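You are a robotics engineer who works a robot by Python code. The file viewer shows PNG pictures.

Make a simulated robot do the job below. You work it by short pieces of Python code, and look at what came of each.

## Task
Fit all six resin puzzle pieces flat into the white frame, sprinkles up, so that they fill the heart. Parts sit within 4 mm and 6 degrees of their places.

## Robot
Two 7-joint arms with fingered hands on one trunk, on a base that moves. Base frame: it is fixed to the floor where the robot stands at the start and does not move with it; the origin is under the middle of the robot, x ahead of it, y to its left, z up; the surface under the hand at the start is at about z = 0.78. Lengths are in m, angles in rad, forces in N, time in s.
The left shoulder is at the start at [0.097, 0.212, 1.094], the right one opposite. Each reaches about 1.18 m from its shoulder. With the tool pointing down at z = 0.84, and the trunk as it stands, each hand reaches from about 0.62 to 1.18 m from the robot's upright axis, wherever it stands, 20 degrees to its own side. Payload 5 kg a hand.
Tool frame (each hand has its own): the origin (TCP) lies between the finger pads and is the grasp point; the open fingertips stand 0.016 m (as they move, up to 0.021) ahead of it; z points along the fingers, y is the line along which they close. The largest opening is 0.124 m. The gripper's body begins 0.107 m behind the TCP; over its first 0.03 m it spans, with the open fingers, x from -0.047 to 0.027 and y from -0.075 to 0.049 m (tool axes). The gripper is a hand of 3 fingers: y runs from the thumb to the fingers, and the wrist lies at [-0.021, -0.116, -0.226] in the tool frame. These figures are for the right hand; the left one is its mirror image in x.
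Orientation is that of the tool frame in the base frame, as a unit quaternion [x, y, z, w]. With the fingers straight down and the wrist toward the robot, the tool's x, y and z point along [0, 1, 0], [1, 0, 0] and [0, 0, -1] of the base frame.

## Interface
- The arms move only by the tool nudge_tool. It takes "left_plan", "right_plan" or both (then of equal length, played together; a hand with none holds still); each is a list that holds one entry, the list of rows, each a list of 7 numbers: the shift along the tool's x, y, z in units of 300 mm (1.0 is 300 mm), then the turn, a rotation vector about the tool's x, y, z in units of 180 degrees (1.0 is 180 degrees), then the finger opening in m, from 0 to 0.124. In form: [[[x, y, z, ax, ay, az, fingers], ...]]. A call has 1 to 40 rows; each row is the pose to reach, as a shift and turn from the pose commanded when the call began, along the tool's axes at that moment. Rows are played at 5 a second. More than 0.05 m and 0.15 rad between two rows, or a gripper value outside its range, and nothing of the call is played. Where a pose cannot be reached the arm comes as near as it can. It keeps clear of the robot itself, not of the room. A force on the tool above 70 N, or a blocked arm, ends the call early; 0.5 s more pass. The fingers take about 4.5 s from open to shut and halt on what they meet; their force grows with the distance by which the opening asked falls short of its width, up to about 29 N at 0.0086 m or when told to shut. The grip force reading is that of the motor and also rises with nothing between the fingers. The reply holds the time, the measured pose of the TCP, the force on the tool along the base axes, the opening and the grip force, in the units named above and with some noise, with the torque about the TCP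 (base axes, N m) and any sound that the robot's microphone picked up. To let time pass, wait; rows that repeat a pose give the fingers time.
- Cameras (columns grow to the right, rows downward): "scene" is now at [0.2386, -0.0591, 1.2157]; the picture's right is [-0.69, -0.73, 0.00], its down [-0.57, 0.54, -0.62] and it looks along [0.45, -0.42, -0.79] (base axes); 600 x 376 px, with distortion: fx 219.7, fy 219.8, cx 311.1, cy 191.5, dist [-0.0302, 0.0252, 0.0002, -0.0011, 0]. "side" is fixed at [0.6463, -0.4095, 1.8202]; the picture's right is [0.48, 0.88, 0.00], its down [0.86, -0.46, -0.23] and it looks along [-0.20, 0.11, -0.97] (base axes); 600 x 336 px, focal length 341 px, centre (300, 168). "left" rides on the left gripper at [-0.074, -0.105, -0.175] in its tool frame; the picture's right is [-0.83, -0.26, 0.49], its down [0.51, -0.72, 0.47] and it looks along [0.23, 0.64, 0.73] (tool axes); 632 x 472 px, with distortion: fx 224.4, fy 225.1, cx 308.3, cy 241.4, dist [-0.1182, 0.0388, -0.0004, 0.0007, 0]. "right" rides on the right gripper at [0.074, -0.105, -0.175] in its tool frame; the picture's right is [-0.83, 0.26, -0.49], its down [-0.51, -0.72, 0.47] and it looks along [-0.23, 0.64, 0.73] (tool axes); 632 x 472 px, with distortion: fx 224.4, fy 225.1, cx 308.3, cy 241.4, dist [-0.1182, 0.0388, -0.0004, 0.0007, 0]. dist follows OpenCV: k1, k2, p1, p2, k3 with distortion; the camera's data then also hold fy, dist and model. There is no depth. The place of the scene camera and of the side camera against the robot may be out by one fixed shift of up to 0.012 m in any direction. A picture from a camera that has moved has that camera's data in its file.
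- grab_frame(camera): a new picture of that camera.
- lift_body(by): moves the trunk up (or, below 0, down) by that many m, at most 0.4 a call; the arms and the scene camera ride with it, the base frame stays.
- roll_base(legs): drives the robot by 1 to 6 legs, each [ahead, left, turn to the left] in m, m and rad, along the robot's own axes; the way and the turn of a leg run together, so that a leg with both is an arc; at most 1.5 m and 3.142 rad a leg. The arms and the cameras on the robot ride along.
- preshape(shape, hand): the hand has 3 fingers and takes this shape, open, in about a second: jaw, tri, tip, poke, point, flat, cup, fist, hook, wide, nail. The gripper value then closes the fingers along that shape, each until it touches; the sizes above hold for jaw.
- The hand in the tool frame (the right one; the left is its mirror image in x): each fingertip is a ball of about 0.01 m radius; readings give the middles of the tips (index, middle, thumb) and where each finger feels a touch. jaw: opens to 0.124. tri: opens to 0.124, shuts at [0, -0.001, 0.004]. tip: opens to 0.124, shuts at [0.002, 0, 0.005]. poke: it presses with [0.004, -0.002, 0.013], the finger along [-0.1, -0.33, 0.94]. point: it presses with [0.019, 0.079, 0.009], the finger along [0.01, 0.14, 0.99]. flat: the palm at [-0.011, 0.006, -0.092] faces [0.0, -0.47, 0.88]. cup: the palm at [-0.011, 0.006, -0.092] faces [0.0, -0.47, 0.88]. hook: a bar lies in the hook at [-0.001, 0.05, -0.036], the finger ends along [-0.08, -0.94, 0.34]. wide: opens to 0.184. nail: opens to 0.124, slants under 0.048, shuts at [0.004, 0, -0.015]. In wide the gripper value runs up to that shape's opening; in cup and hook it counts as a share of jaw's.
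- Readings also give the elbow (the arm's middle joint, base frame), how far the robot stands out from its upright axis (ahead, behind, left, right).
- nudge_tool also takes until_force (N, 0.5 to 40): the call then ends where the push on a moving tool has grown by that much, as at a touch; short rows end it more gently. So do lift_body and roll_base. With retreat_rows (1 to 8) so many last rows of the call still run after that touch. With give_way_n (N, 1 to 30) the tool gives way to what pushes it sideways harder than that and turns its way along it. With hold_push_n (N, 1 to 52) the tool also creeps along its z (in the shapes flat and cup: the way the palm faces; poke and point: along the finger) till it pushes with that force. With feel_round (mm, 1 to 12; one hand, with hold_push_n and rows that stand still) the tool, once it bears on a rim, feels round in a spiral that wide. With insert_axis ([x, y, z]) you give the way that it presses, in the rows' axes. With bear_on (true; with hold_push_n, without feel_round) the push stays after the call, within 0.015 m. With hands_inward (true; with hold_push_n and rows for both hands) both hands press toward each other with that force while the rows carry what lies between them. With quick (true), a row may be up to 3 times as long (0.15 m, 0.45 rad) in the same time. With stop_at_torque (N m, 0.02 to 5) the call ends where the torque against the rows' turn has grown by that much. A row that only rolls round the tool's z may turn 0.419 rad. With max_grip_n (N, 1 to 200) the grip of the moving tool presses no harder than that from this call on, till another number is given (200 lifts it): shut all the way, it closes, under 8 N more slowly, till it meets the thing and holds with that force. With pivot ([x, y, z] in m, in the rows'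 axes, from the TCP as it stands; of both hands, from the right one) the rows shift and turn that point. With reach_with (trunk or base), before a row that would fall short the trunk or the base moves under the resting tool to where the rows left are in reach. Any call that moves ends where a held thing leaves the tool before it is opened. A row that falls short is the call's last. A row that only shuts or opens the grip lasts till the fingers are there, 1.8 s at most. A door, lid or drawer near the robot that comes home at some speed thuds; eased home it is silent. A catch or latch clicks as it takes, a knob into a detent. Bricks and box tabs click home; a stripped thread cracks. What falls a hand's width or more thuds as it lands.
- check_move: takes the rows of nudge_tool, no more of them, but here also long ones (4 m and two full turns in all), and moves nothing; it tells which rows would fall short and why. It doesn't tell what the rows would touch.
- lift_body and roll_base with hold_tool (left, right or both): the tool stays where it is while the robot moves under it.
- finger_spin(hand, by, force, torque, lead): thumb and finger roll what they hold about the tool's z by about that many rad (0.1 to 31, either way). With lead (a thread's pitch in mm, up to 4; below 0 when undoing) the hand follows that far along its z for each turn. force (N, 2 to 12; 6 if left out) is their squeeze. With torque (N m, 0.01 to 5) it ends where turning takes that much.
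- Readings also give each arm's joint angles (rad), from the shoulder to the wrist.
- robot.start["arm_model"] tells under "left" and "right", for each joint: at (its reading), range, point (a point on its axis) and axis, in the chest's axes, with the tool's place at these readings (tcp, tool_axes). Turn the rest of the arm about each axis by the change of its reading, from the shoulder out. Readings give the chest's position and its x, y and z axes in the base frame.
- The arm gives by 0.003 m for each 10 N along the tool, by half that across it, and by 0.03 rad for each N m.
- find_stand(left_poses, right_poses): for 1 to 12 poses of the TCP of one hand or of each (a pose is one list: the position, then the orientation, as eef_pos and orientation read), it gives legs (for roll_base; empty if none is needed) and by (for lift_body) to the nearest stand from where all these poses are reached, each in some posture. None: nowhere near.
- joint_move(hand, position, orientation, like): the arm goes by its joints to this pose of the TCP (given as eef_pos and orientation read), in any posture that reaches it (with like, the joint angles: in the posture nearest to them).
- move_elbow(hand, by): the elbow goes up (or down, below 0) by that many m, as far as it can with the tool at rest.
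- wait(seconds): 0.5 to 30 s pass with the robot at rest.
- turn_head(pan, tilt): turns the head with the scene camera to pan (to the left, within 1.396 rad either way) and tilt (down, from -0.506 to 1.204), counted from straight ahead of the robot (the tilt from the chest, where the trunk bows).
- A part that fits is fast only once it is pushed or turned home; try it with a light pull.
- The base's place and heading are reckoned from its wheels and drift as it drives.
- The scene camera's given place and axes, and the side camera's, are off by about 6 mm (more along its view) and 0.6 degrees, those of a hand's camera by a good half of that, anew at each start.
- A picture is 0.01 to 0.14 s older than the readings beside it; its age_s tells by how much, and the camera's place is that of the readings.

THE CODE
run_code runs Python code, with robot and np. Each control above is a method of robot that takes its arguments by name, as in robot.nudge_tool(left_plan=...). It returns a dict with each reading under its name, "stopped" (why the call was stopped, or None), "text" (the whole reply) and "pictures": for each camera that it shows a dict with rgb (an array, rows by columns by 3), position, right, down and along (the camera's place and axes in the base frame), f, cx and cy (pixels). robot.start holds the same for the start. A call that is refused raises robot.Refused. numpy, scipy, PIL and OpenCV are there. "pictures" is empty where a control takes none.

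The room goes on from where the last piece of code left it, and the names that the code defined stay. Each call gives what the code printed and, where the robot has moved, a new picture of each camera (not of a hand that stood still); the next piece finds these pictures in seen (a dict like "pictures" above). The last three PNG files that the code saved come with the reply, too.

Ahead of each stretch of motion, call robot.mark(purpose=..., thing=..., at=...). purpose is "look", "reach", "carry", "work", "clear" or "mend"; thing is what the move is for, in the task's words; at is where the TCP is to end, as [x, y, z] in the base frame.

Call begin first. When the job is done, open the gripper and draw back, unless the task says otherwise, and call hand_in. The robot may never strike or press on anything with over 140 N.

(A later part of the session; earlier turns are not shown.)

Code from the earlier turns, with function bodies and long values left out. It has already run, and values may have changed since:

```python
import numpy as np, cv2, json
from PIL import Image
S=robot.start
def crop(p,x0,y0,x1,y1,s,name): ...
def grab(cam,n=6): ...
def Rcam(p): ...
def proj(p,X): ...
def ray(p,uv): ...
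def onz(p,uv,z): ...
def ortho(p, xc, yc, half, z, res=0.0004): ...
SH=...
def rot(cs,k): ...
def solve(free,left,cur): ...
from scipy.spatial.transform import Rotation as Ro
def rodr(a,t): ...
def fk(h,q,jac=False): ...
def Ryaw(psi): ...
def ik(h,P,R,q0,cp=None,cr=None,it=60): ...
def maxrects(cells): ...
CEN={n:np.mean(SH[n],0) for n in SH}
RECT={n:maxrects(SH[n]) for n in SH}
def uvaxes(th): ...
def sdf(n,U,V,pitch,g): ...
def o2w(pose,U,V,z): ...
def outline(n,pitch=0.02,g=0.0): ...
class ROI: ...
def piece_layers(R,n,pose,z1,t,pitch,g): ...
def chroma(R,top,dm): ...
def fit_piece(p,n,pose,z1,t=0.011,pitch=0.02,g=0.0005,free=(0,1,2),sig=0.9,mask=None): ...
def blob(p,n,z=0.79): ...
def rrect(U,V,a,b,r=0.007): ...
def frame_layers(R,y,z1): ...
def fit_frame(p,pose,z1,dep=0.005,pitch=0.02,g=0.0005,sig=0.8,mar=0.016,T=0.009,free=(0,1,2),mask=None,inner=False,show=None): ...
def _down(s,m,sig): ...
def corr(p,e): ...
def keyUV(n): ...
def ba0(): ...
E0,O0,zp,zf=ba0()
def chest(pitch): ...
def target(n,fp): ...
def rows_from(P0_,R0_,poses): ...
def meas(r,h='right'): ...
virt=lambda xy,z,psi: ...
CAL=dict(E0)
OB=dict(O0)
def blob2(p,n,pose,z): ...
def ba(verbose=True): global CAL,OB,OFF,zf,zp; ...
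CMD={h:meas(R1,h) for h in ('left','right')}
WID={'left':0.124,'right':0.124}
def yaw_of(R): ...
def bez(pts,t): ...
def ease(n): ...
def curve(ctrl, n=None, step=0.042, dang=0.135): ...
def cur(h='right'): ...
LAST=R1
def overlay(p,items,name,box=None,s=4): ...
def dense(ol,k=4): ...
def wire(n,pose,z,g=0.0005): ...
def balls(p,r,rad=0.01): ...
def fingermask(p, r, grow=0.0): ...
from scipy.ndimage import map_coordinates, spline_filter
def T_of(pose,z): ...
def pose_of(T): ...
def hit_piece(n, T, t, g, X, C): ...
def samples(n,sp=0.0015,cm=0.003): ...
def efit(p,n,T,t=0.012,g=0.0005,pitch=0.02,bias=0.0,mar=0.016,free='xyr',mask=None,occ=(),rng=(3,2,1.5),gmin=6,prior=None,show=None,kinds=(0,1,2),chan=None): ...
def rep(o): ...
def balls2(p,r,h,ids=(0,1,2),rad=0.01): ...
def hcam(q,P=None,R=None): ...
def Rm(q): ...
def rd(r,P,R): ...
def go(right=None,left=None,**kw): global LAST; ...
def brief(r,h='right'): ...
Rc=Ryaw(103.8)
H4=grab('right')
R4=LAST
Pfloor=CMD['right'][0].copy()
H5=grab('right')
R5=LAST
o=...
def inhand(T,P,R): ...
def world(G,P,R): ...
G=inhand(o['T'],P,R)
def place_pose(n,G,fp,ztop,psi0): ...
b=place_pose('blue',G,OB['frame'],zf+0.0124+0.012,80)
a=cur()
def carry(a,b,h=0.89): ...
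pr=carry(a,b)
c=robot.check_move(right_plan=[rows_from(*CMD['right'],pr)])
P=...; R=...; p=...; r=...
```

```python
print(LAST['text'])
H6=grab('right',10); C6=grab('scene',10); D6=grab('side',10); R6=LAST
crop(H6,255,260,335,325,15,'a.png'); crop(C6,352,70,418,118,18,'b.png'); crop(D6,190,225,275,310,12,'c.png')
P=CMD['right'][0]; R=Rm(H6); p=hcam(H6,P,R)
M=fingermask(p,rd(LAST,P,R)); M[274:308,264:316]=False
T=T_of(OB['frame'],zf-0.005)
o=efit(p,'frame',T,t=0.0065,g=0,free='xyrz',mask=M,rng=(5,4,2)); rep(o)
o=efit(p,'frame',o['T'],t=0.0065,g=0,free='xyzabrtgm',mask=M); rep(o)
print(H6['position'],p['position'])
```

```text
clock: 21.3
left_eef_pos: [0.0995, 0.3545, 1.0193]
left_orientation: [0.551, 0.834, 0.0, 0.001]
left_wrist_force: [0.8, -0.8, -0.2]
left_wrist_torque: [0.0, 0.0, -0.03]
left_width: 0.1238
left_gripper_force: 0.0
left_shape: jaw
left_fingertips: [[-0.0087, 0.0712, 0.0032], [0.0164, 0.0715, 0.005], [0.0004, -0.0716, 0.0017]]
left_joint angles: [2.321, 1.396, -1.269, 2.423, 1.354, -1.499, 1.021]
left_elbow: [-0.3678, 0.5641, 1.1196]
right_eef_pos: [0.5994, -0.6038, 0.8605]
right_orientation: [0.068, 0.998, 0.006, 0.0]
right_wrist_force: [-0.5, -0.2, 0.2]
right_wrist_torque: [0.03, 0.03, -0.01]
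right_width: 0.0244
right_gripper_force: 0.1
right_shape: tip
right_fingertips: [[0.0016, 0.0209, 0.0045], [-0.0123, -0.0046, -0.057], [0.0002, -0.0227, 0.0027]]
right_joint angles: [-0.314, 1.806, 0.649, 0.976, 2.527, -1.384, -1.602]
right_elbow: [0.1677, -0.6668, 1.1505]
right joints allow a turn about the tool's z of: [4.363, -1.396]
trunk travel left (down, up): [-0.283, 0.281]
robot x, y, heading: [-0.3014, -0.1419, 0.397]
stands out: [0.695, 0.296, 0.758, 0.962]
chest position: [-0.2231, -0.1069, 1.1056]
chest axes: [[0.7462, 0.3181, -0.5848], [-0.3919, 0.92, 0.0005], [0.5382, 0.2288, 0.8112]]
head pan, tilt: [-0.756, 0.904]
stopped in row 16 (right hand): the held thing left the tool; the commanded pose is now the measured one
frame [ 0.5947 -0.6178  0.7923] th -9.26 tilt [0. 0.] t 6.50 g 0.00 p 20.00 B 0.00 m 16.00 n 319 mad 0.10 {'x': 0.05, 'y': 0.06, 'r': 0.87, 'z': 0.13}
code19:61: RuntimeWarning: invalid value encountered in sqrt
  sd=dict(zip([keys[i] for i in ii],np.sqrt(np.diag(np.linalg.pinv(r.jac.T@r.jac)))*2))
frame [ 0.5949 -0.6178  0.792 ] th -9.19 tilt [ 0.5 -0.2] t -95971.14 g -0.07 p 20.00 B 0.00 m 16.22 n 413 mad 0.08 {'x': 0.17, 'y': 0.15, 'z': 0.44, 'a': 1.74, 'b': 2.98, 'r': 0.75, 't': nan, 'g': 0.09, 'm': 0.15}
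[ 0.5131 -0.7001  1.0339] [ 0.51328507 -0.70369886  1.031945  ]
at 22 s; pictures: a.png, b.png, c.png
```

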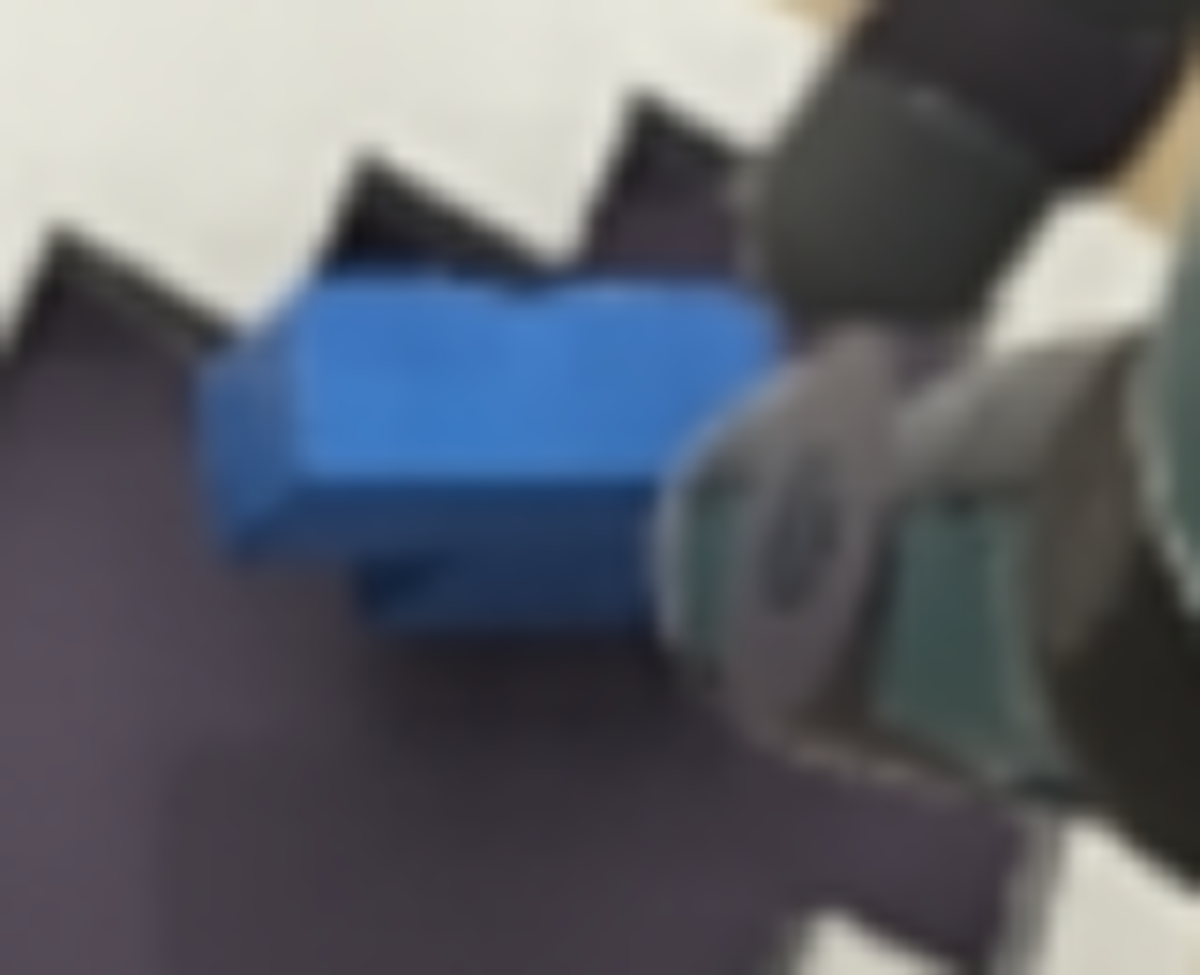

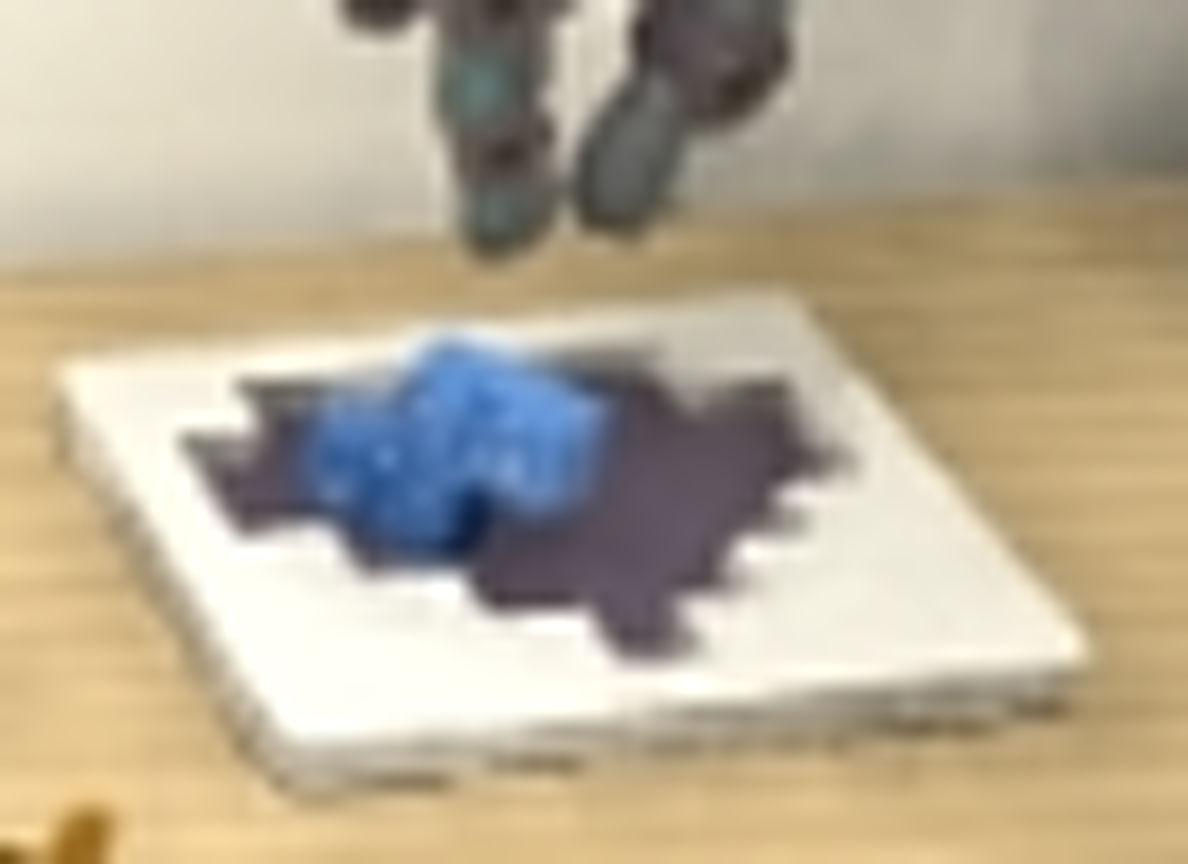

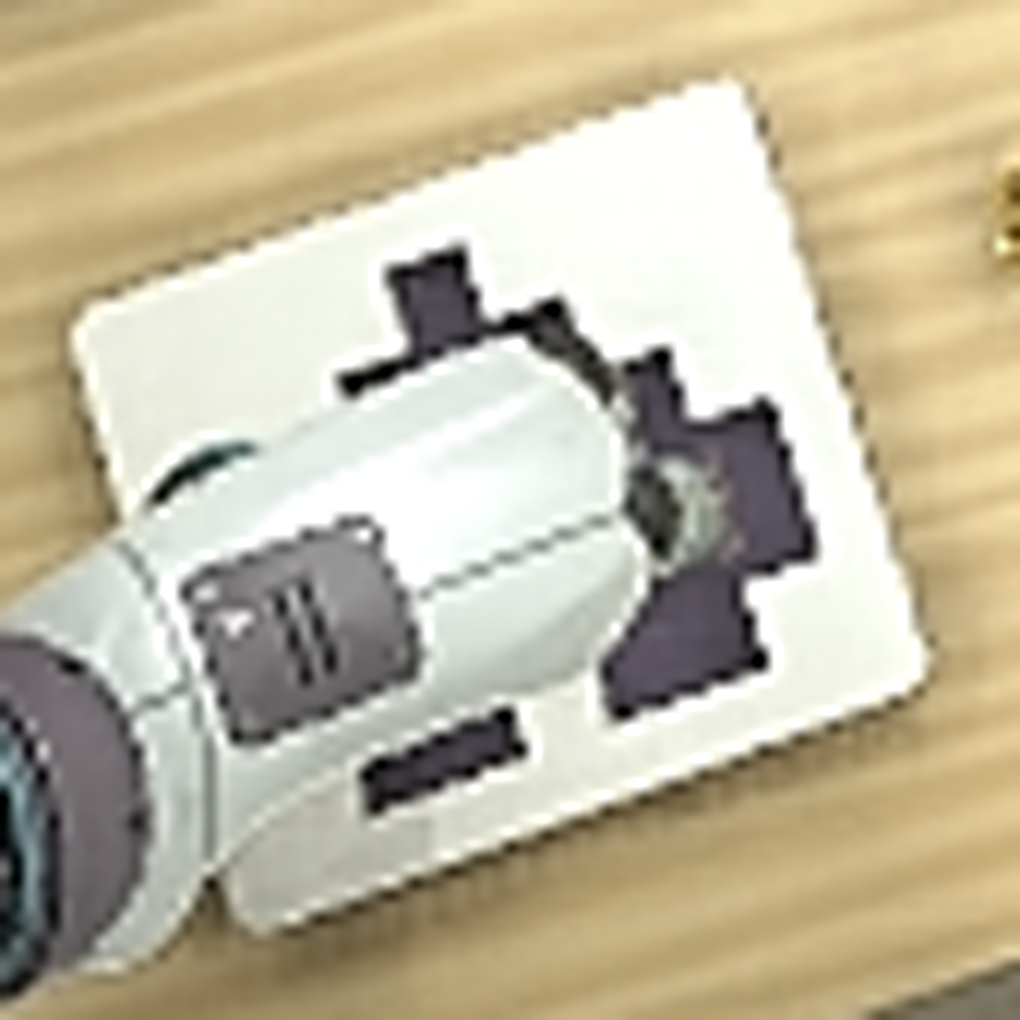

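```python
oF=efit(p,'frame',T_of([0.5947,-0.6178,np.radians(-9.26)],0.7923),t=0.0065,g=0,free='xyrz',mask=M); rep(oF)
FP=pose_of(oF['T']); ZF=oF['T'][0][2]
SH['blueM']=[(-c,r) for c,r in SH['blue']]; CEN['blueM']=np.mean(SH['blueM'],0); RECT['blueM']=maxrects(SH['blueM'])
def px(x,y): return np.array([255+x/15-.5,260+y/15-.5])
ztop=ZF-0.0065+0.039
c=onz(p,[px(300,482),px(680,477),px(298,295),px(740,292),px(525,296)],ztop); print(c)
d=c[1]-c[0]; d/=np.linalg.norm(d); print(np.degrees(np.arctan2(d[1],d[0])))
# mirrored model: local y along d, local -x up, local z toward the camera side
ex=np.array([0,0,-1.]); ey=d; ez=np.cross(ex,ey); print(ez)
Tm=(c[0]+0.0295*d+[0,0,-0.0195],np.array([ex,ey,ez]).T)
M=np.ones((472,632),np.uint8); cv2.fillPoly(M,[np.array([px(*q) for q in [(750,150),(750,260),(790,330),(740,400),(660,470),(645,560),(680,700),(800,780),(1200,850),(1500,400),(900,0)]]).round().astype(np.int32)],0); M=M>0
ob=efit(p,'blueM',Tm,t=0.012,free='xyrt',mask=M,show='a.png'); print(ob['T'],ob['t'],ob['mad'],ob['sd'])
ob2=efit(p,'blueM',ob['T'],t=0.012,free='xyzrtg',mask=M); print(ob2['T'],ob2['t'],ob2['g'],ob2['mad'],ob2['sd'])
def wire3(n,T,z,g=0.0005):
    ol=dense(outline(n,0.02,g)); return T[0]+np.c_[ol,np.full(len(ol),z)]@T[1].T
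overlay(p,[(wire3('blueM',ob['T'],0),(0,255,0)),(wire3('blueM',ob['T'],-ob['t']),(255,255,0)),(wire('frame',FP,ZF,0),(255,0,0)),(wire('frame',FP,ZF-0.0065,0),(255,0,255))],'b.png')
def w2f(X): u,v=uvaxes(FP[2]); X=np.asarray(X)[...,:2]-FP[:2]; return np.stack([X@u,X@v],-1)/0.02+CEN['frame']
print('centre in cells',w2f(ob['T'][0]))
Y=(H6['rgbf']@[0.299,0.587,0.114]); crop(np.clip(Y*2,0,255).astype(np.uint8),220,265,330,400,9,'c.png')
```

```text
frame [ 0.5947 -0.6178  0.7923] th -9.27 tilt [0. 0.] t 6.50 g 0.00 p 20.00 B 0.00 m 16.00 n 322 mad 0.10 {'x': 0.05, 'y': 0.06, 'r': 0.87, 'z': 0.13}
[[ 0.57487205 -0.60983289  0.82481497]
 [ 0.60255433 -0.59925627  0.82481497]
 [ 0.5714111  -0.59668927  0.82481497]
 [ 0.60469803 -0.58311647  0.82481497]
 [ 0.58794168 -0.5901355   0.82481497]]
20.910439828053804
[ 0.35690821 -0.93413946  0.        ]
(array([ 0.60304297, -0.59488565,  0.80531497]), array([[ 0.        ,  0.9342185 ,  0.35670127],
       [ 0.        ,  0.35670127, -0.9342185 ],
       [-1.        ,  0.        ,  0.        ]])) 0.010882726612572542 0.09627035687513417 {'x': np.float64(0.0004910530266622465), 'y': np.float64(0.000864479348385541), 'r': np.float64(0.013173656324626077), 't': np.float64(0.0009024599273113396)}
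numpy/_core/fromnumeric.py:3860: RuntimeWarning: Mean of empty slice.
  return _methods._mean(a, axis=axis, dtype=dtype,
numpy/_core/_methods.py:144: RuntimeWarning: invalid value encountered in scalar divide
  ret = ret.dtype.type(ret / rcount)
(array([ 0.64116964, -0.56008407,  0.89091624]), array([[ 0.        ,  0.96075632,  0.27739375],
       [ 0.        ,  0.27739375, -0.96075632],
       [-1.        ,  0.        ,  0.        ]])) -0.11942219276717149 -0.14942521594697097 nan {'x': np.float64(0.0), 'y': np.float64(0.0), 'z': np.float64(0.0), 'r': np.float64(0.0), 't': np.float64(0.0), 'g': np.float64(0.0)}
centre in cells [1.80193473 2.72528919]
at 22 s; pictures: a.png, b.png, c.png
```

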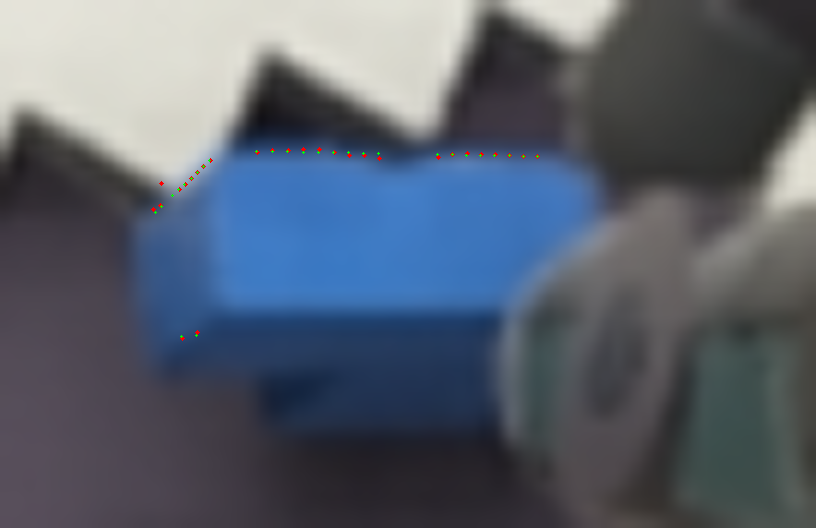

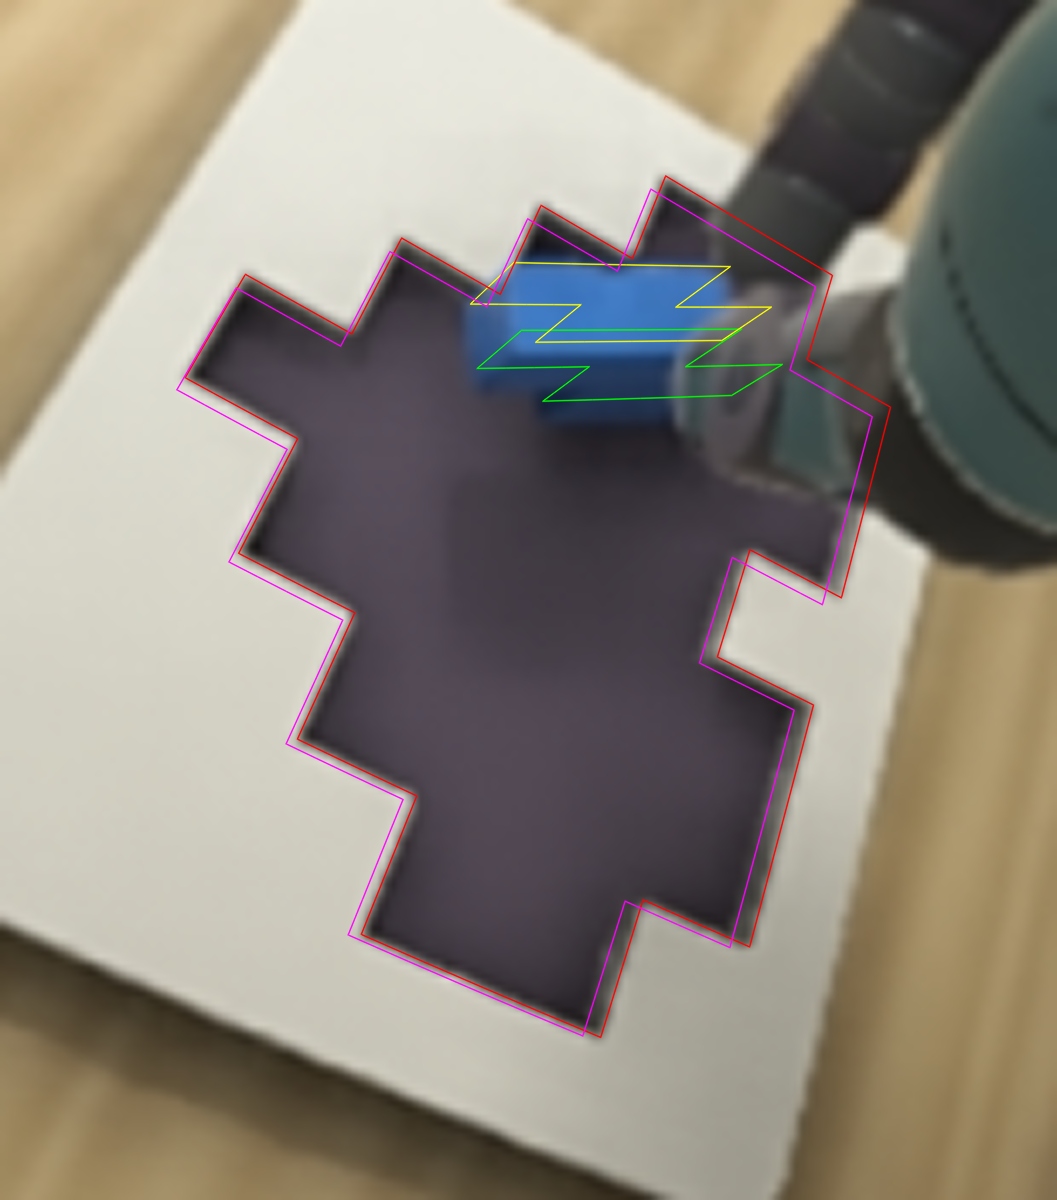

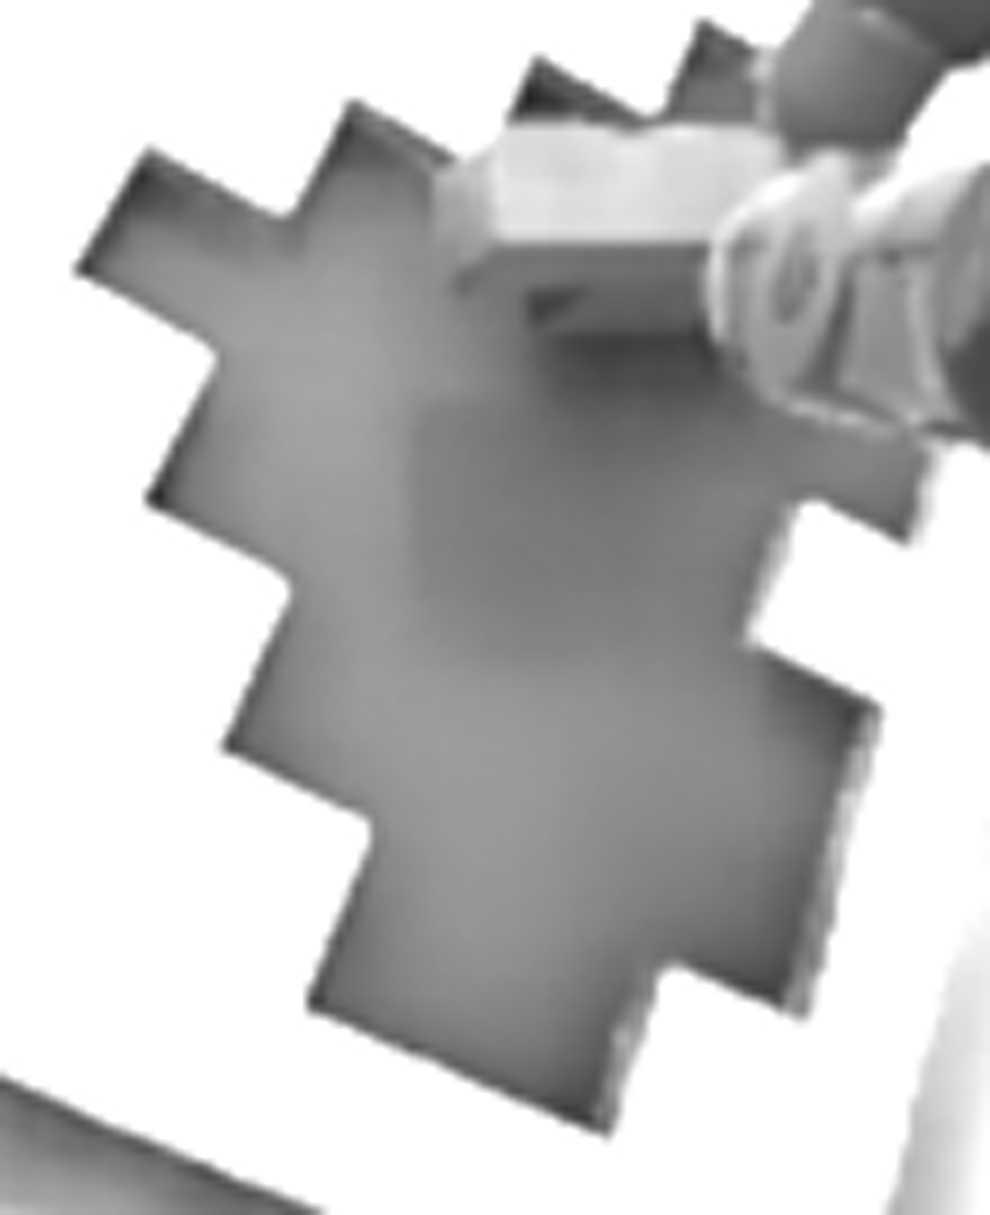

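```python
L6=grab('left'); pl_=corr(L6,CAL['left']); ps_=corr(C6,CAL['scene']); pd_=corr(D6,CAL['side'])
def ortho2(p,xc,yc,half,z,res):
    o=ortho(p,xc,yc,half,z,res); n=o.shape[0]
    e=np.array([[0.864,0.1086],[0.7095,-0.7624]])+[0.003,-0.008]; d=e[0]-e[1]; e=np.array([e[0]+2*d,e[1]])
    q=np.c_[(yc+half-e[:,1])/res,(xc+half-e[:,0])/res].astype(int); cv2.line(o,tuple(q[0].tolist()),tuple(q[1].tolist()),(255,0,0),1); return o
Image.fromarray(np.hstack([ortho2(q,0.85,0.5,0.5,0.0,0.002) for q in (pl_,ps_,pd_)])).save('a.png')
cp=np.array(LAST['chest position']); cr=np.array(LAST['chest axes']).T
_,_,pts=fk('right',LAST['right_joint angles']); W=np.array([cr@q+cp for q in pts]); print(W.round(3))
o=ortho2(pd_,0.55,-0.68,0.3,1.10,0.0006)
for w in W[3:]: cv2.circle(o,(int((-0.38-w[1])/0.0006),int((0.85-w[0])/0.0006)),4,(0,255,0),-1)
Image.fromarray(o).save('b.png')
```

```text
[[-0.158 -0.218  1.094]
 [-0.125 -0.295  1.094]
 [-0.046 -0.413  1.114]
 [ 0.169 -0.67   1.149]
 [ 0.308 -0.711  1.135]
 [ 0.604 -0.725  1.085]
 [ 0.609 -0.692  1.041]]
at 22 s; pictures: a.png, b.png
```

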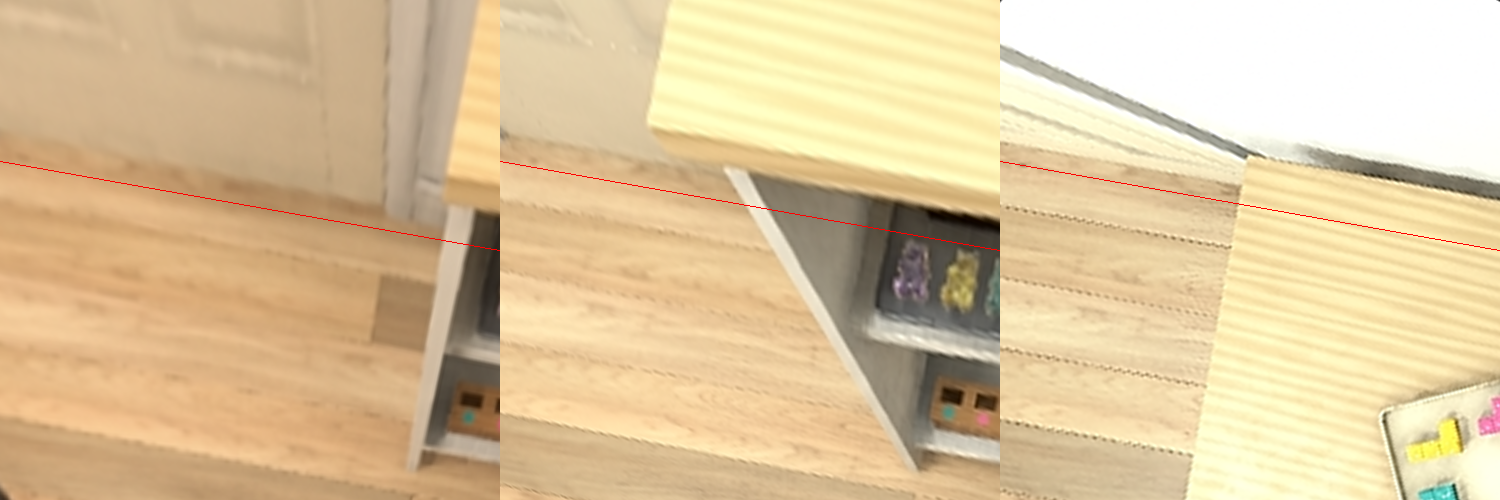

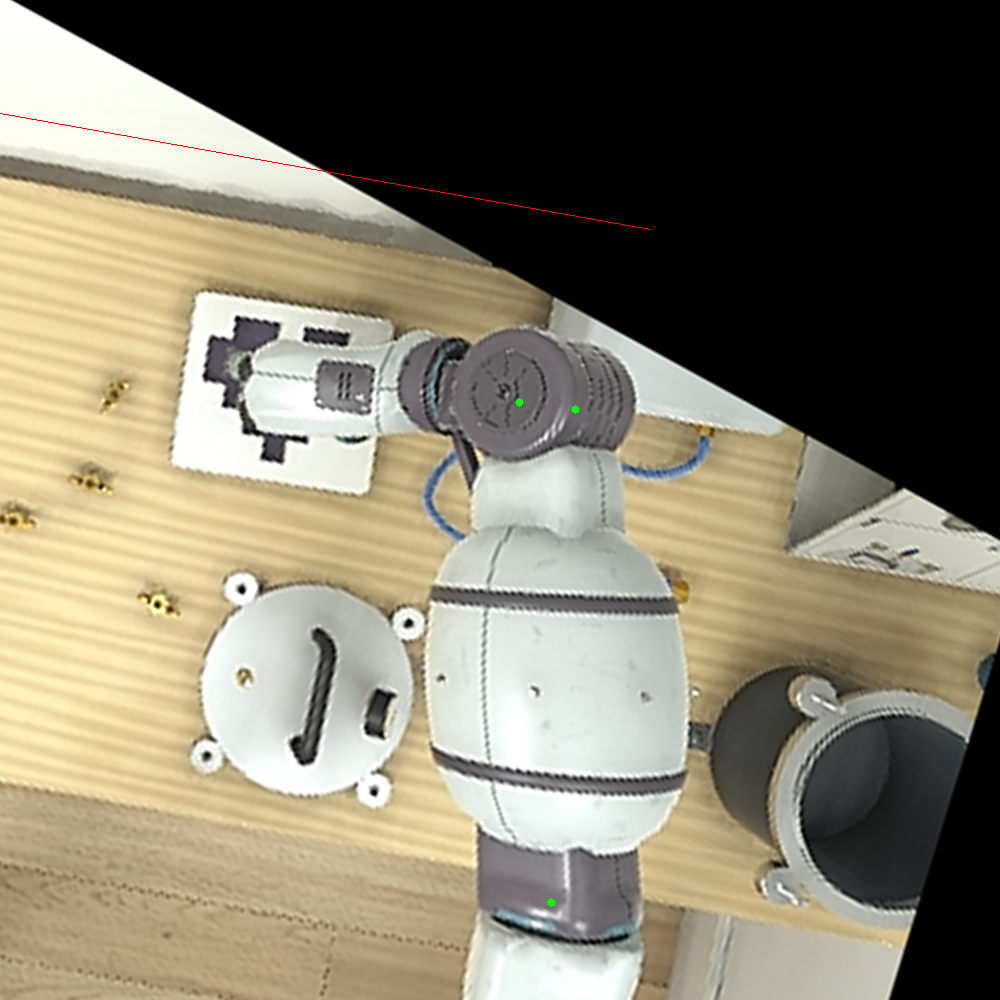

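```python
dB=np.array([np.cos(np.radians(20.9)),np.sin(np.radians(20.9))]); eB=np.array([dB[1],-dB[0]]); cB=np.array([0.6024,-0.5993])
def at_(e,z,w=0.06,s=-0.002): return np.r_[cB+e*eB+s*dB,z,110.9,w]
def pz(o): return (np.array(o[:3]),Ryaw(o[3]),o[4])
a=cur(); a[4]=0.06
p1=curve([a,at_(0.008,0.852)],n=11)
p2=[pz(at_(0.009,0.840)),pz(at_(0.0105,0.828)),pz(at_(0.012,0.822))]+[pz(at_(0.012+0.0028*i,0.822+min(0.003,0.0007*i))) for i in range(1,8)]
c=robot.check_move(right_plan=[rows_from(*CMD['right'],p1+p2+[pz(at_(0.022,0.802))])]); print(c['text'])
if 'every row is in reach' in c['text']:
    robot.mark(purpose="mend",thing="blue puzzle piece standing on its edge",at=at_(0.03,0.825)[:3].tolist())
    r=go(right=p1)
    H7=grab('right'); P=CMD['right'][0]; R=Rm(H7); p=hcam(H7,P,R)
    overlay(p,[(wire3('blueM',Tm,0),(0,255,0)),(wire3('blueM',Tm,-0.013),(255,255,0)),(wire('frame',FP,ZF,0),(255,0,0))],'a.png')
```

```text
every row is in reach
right fingertips at the last pose, as now bent (base frame): [[0.601, -0.614, 0.798], [0.621, -0.62, 0.859], [0.612, -0.633, 0.8]]
t 24.9 stop None pos [ 0.6015 -0.6067  0.8528] yaw 110.85 err mm [-1.9  0.8  0.8] deg [ 0.23  0.04 -0.05] F [-0.4, -0.3, 0.0] w 0.0564 gf 0.0
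   tips [0.0002, 0.0388, 0.0048] [-0.0001, -0.0401, 0.0035] elbow [0.2394, -0.6043, 1.1472] q [-0.579, 2.002, 0.705, 0.679, 2.637, -1.719, -2.128] {}
at 25 s; pictures: scene, right, side, a.png
```

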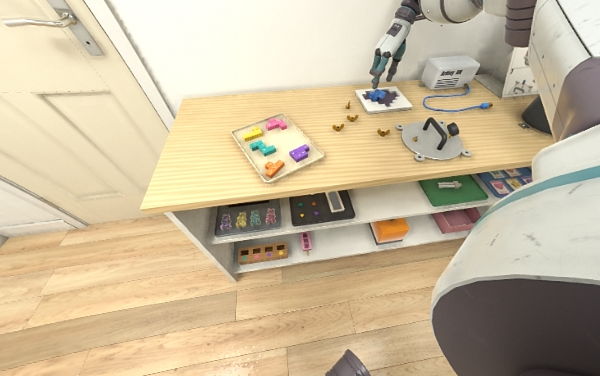

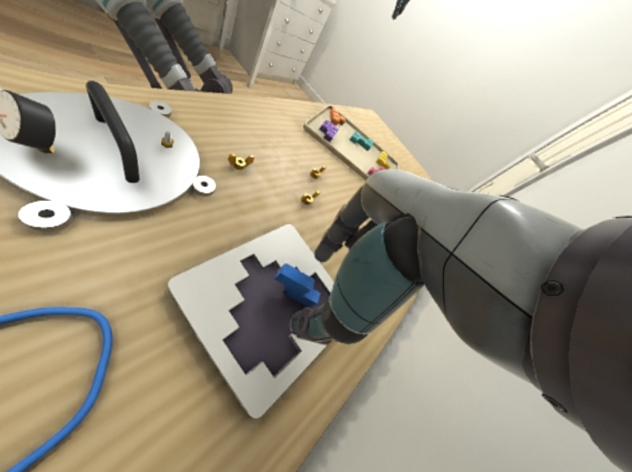

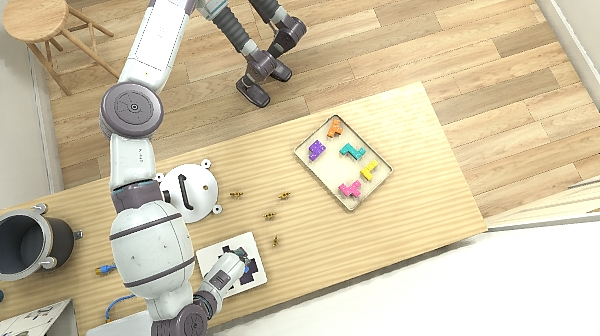

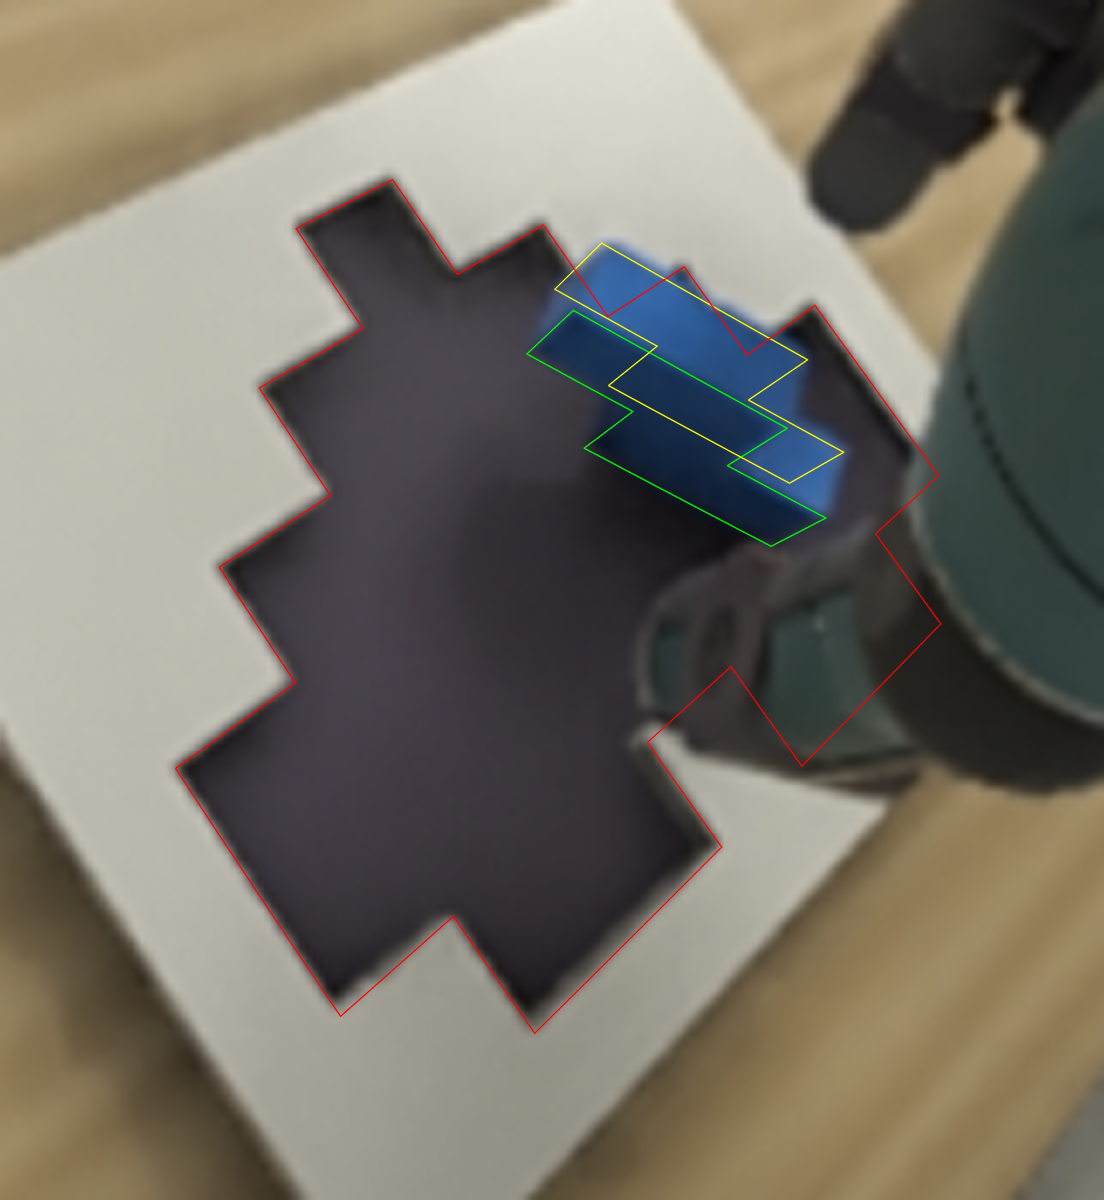

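```python
R7=LAST; P7=P.copy()
r=go(right=p2)
H8=grab('right'); P=CMD['right'][0]; R=Rm(H8); p=hcam(H8,P,R); R8=LAST; P8=P.copy()
overlay(p,[(wire('frame',FP,ZF,0),(255,0,0))],'a.png');
```

```text
t 27.2 stop None pos [ 0.6115 -0.6297  0.8254] yaw 110.87 err mm [-0.3 -0.2  0.4] deg [ 0.23  0.04 -0.03] F [0.0, -1.3, -0.3] w 0.0557 gf 0.1
   tips [0.0002, 0.0388, 0.0048] [-0.0001, -0.0401, 0.0035] elbow [0.2627, -0.5802, 1.1123] q [-0.782, 2.044, 0.878, 0.489, 2.611, -1.791, -2.204] {}
at 27 s; pictures: scene, right, side, a.png
```

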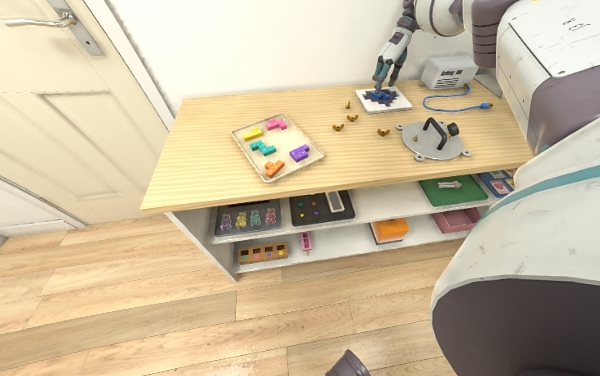

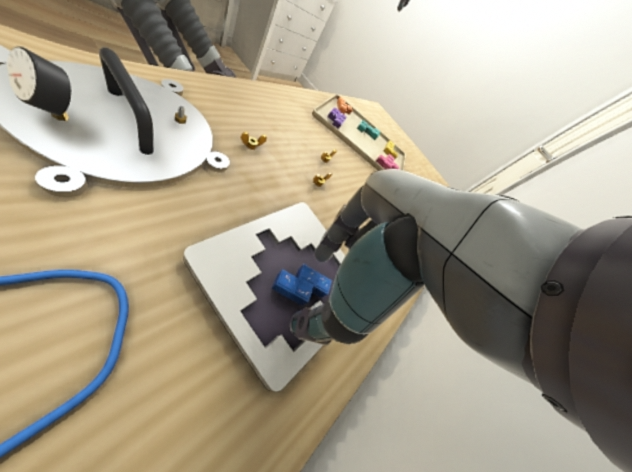

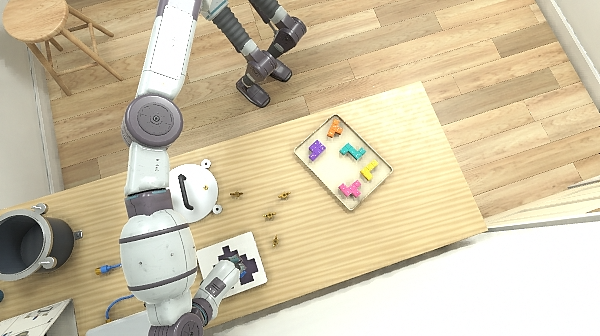

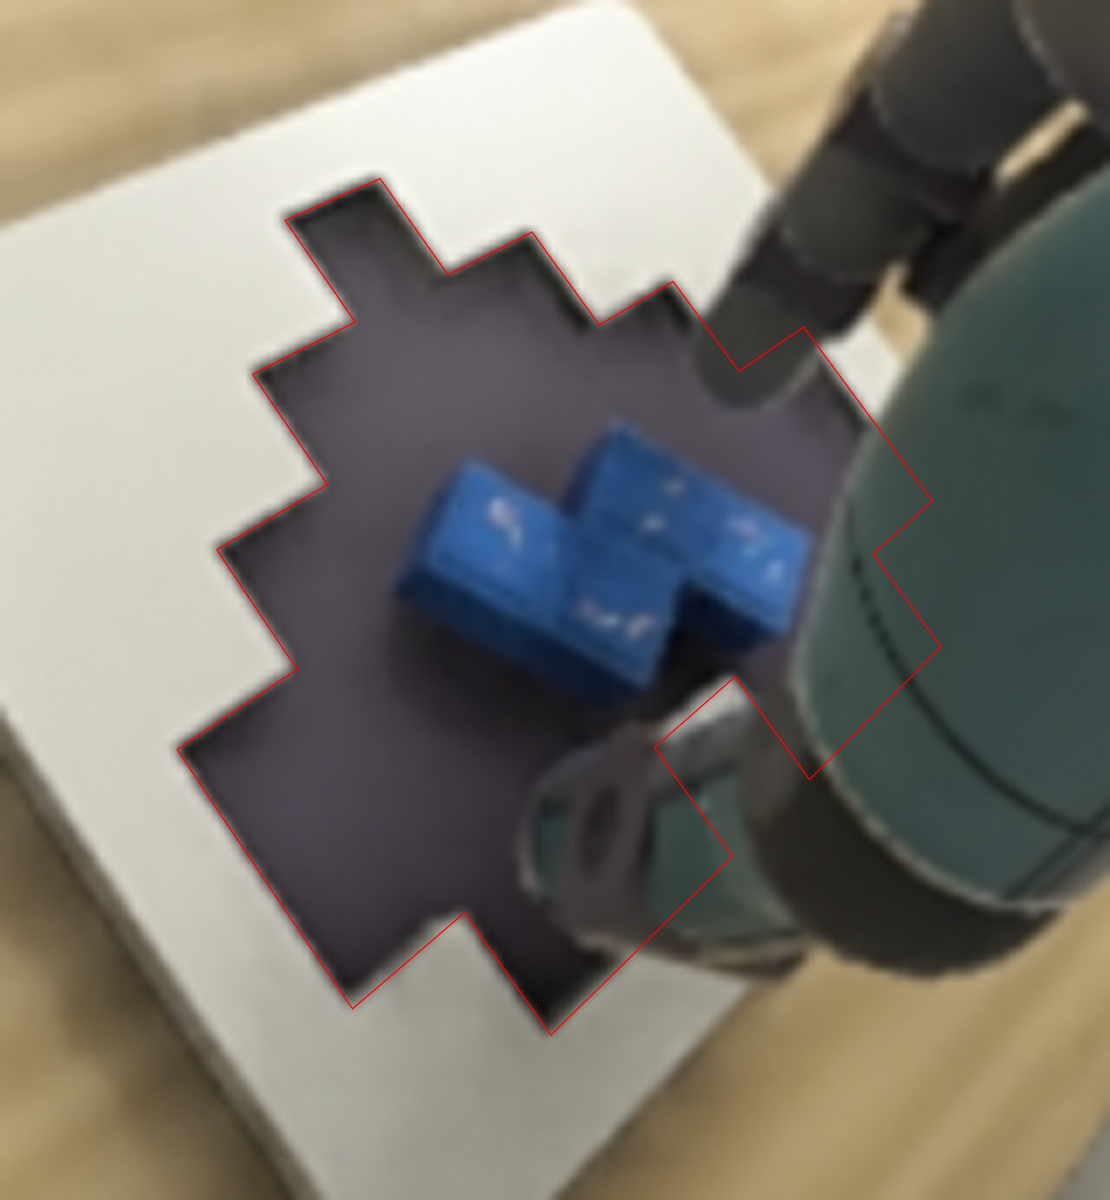

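```python
TT=0.013
M=fingermask(p,rd(LAST,P,R))
Tb=T_of([*(cB+0.0195*eB),np.radians(20.9)],ZF+0.0065)
ob=efit(p,'blue',Tb,t=TT,free='xyr',mask=M,rng=(5,3,2)); rep(ob)
oF=efit(p,'frame',T_of(FP,ZF),t=0.0065,g=0,free='xyrz',mask=M,occ=[('blue',ob['T'])],kinds=(0,2)); rep(oF)
rep(efit(p,'frame',oF['T'],t=0.0065,g=0,free='xyrzabgm',mask=M,occ=[('blue',ob['T'])],kinds=(0,2)))
rep(efit(p,'frame',oF['T'],t=0.0065,g=0,free='xyrzabgm',mask=M,occ=[('blue',ob['T'])],kinds=(0,2),show='b.png'))
rep(efit(p,'blue',ob['T'],t=TT,free='xyrtg',mask=M,gmin=4,show='a.png'))
rep(efit(p,'blue',ob['T'],t=TT,free='xyrtgz',mask=M,gmin=4))
print(w2f(ob['T'][0]))
# wall profile in the earlier view
p6=hcam(H6,meas(R6)[0],Rm(H6)); Y=H6['rgbf']@[0.299,0.587,0.114]
for (u0,v0,u1,v1) in ((4.0,5.5,5.2,5.5),(2.8,4.5,3.3,4.5)):
    s=np.linspace(0,1,20); U=((u0+(u1-u0)*s)-3)*0.02; V=((v0+(v1-v0)*s)-2.5)*0.02
    zs=np.arange(0.004,-0.0121,-0.001); pr_=[map_coordinates(Y,proj(p6,o2w(FP,U,V,ZF+z))[:,::-1].T,order=3).mean() for z in zs]
    print(dict(zip((zs*1000).round().astype(int).tolist(),np.round(pr_).astype(int).tolist())))
```

```text
blue [ 0.6093 -0.617   0.7988] th 20.01 tilt [0. 0.] t 13.00 g 0.50 p 20.00 B 0.00 m 16.00 n 85 mad 0.11 {'x': 0.14, 'y': 0.11, 'r': 5.73}
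frame [ 0.594  -0.6179  0.7923] th -9.22 tilt [0. 0.] t 6.50 g 0.00 p 20.00 B 0.00 m 16.00 n 217 mad 0.10 {'x': 0.05, 'y': 0.09, 'r': 1.09, 'z': 0.12}
frame [ 0.5944 -0.6176  0.7914] th -9.02 tilt [ 1.  -0.2] t 6.50 g 0.01 p 20.00 B 0.00 m 16.14 n 217 mad 0.08 {'x': 0.15, 'y': 0.43, 'r': 1.71, 'z': 0.78, 'a': 2.16, 'b': 6.35, 'g': 0.12, 'm': 0.3}
frame [ 0.5944 -0.6176  0.7914] th -9.02 tilt [ 1.  -0.2] t 6.50 g 0.01 p 20.00 B 0.00 m 16.14 n 217 mad 0.08 {'x': 0.15, 'y': 0.43, 'r': 1.71, 'z': 0.78, 'a': 2.16, 'b': 6.35, 'g': 0.12, 'm': 0.3}
blue [ 0.6093 -0.6168  0.7988] th 19.94 tilt [0. 0.] t 12.71 g 0.28 p 20.00 B 0.00 m 16.00 n 92 mad 0.07 {'x': 0.14, 'y': 0.11, 'r': 5.4, 't': 1.2, 'g': 0.09}
blue [ 0.6094 -0.616   0.7976] th 20.11 tilt [0. 0.] t 12.51 g 0.21 p 20.00 B 0.00 m 16.00 n 89 mad 0.08 {'x': 0.32, 'y': 1.85, 'r': 7.56, 't': 1.29, 'g': 0.18, 'z': 2.67}
[2.8406613  3.21325496]
{4: 185, 3: 181, 2: 172, 1: 156, 0: 135, -1: 114, -2: 98, -3: 89, -4: 84, -5: 81, -6: 78, -7: 72, -8: 64, -9: 57, -10: 52, -11: 49, -12: 49}
{4: 203, 3: 199, 2: 190, 1: 175, 0: 155, -1: 135, -2: 120, -3: 110, -4: 103, -5: 98, -6: 92, -7: 85, -8: 77, -9: 70, -10: 63, -11: 59, -12: 58}
at 27 s; pictures: b.png, a.png
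```

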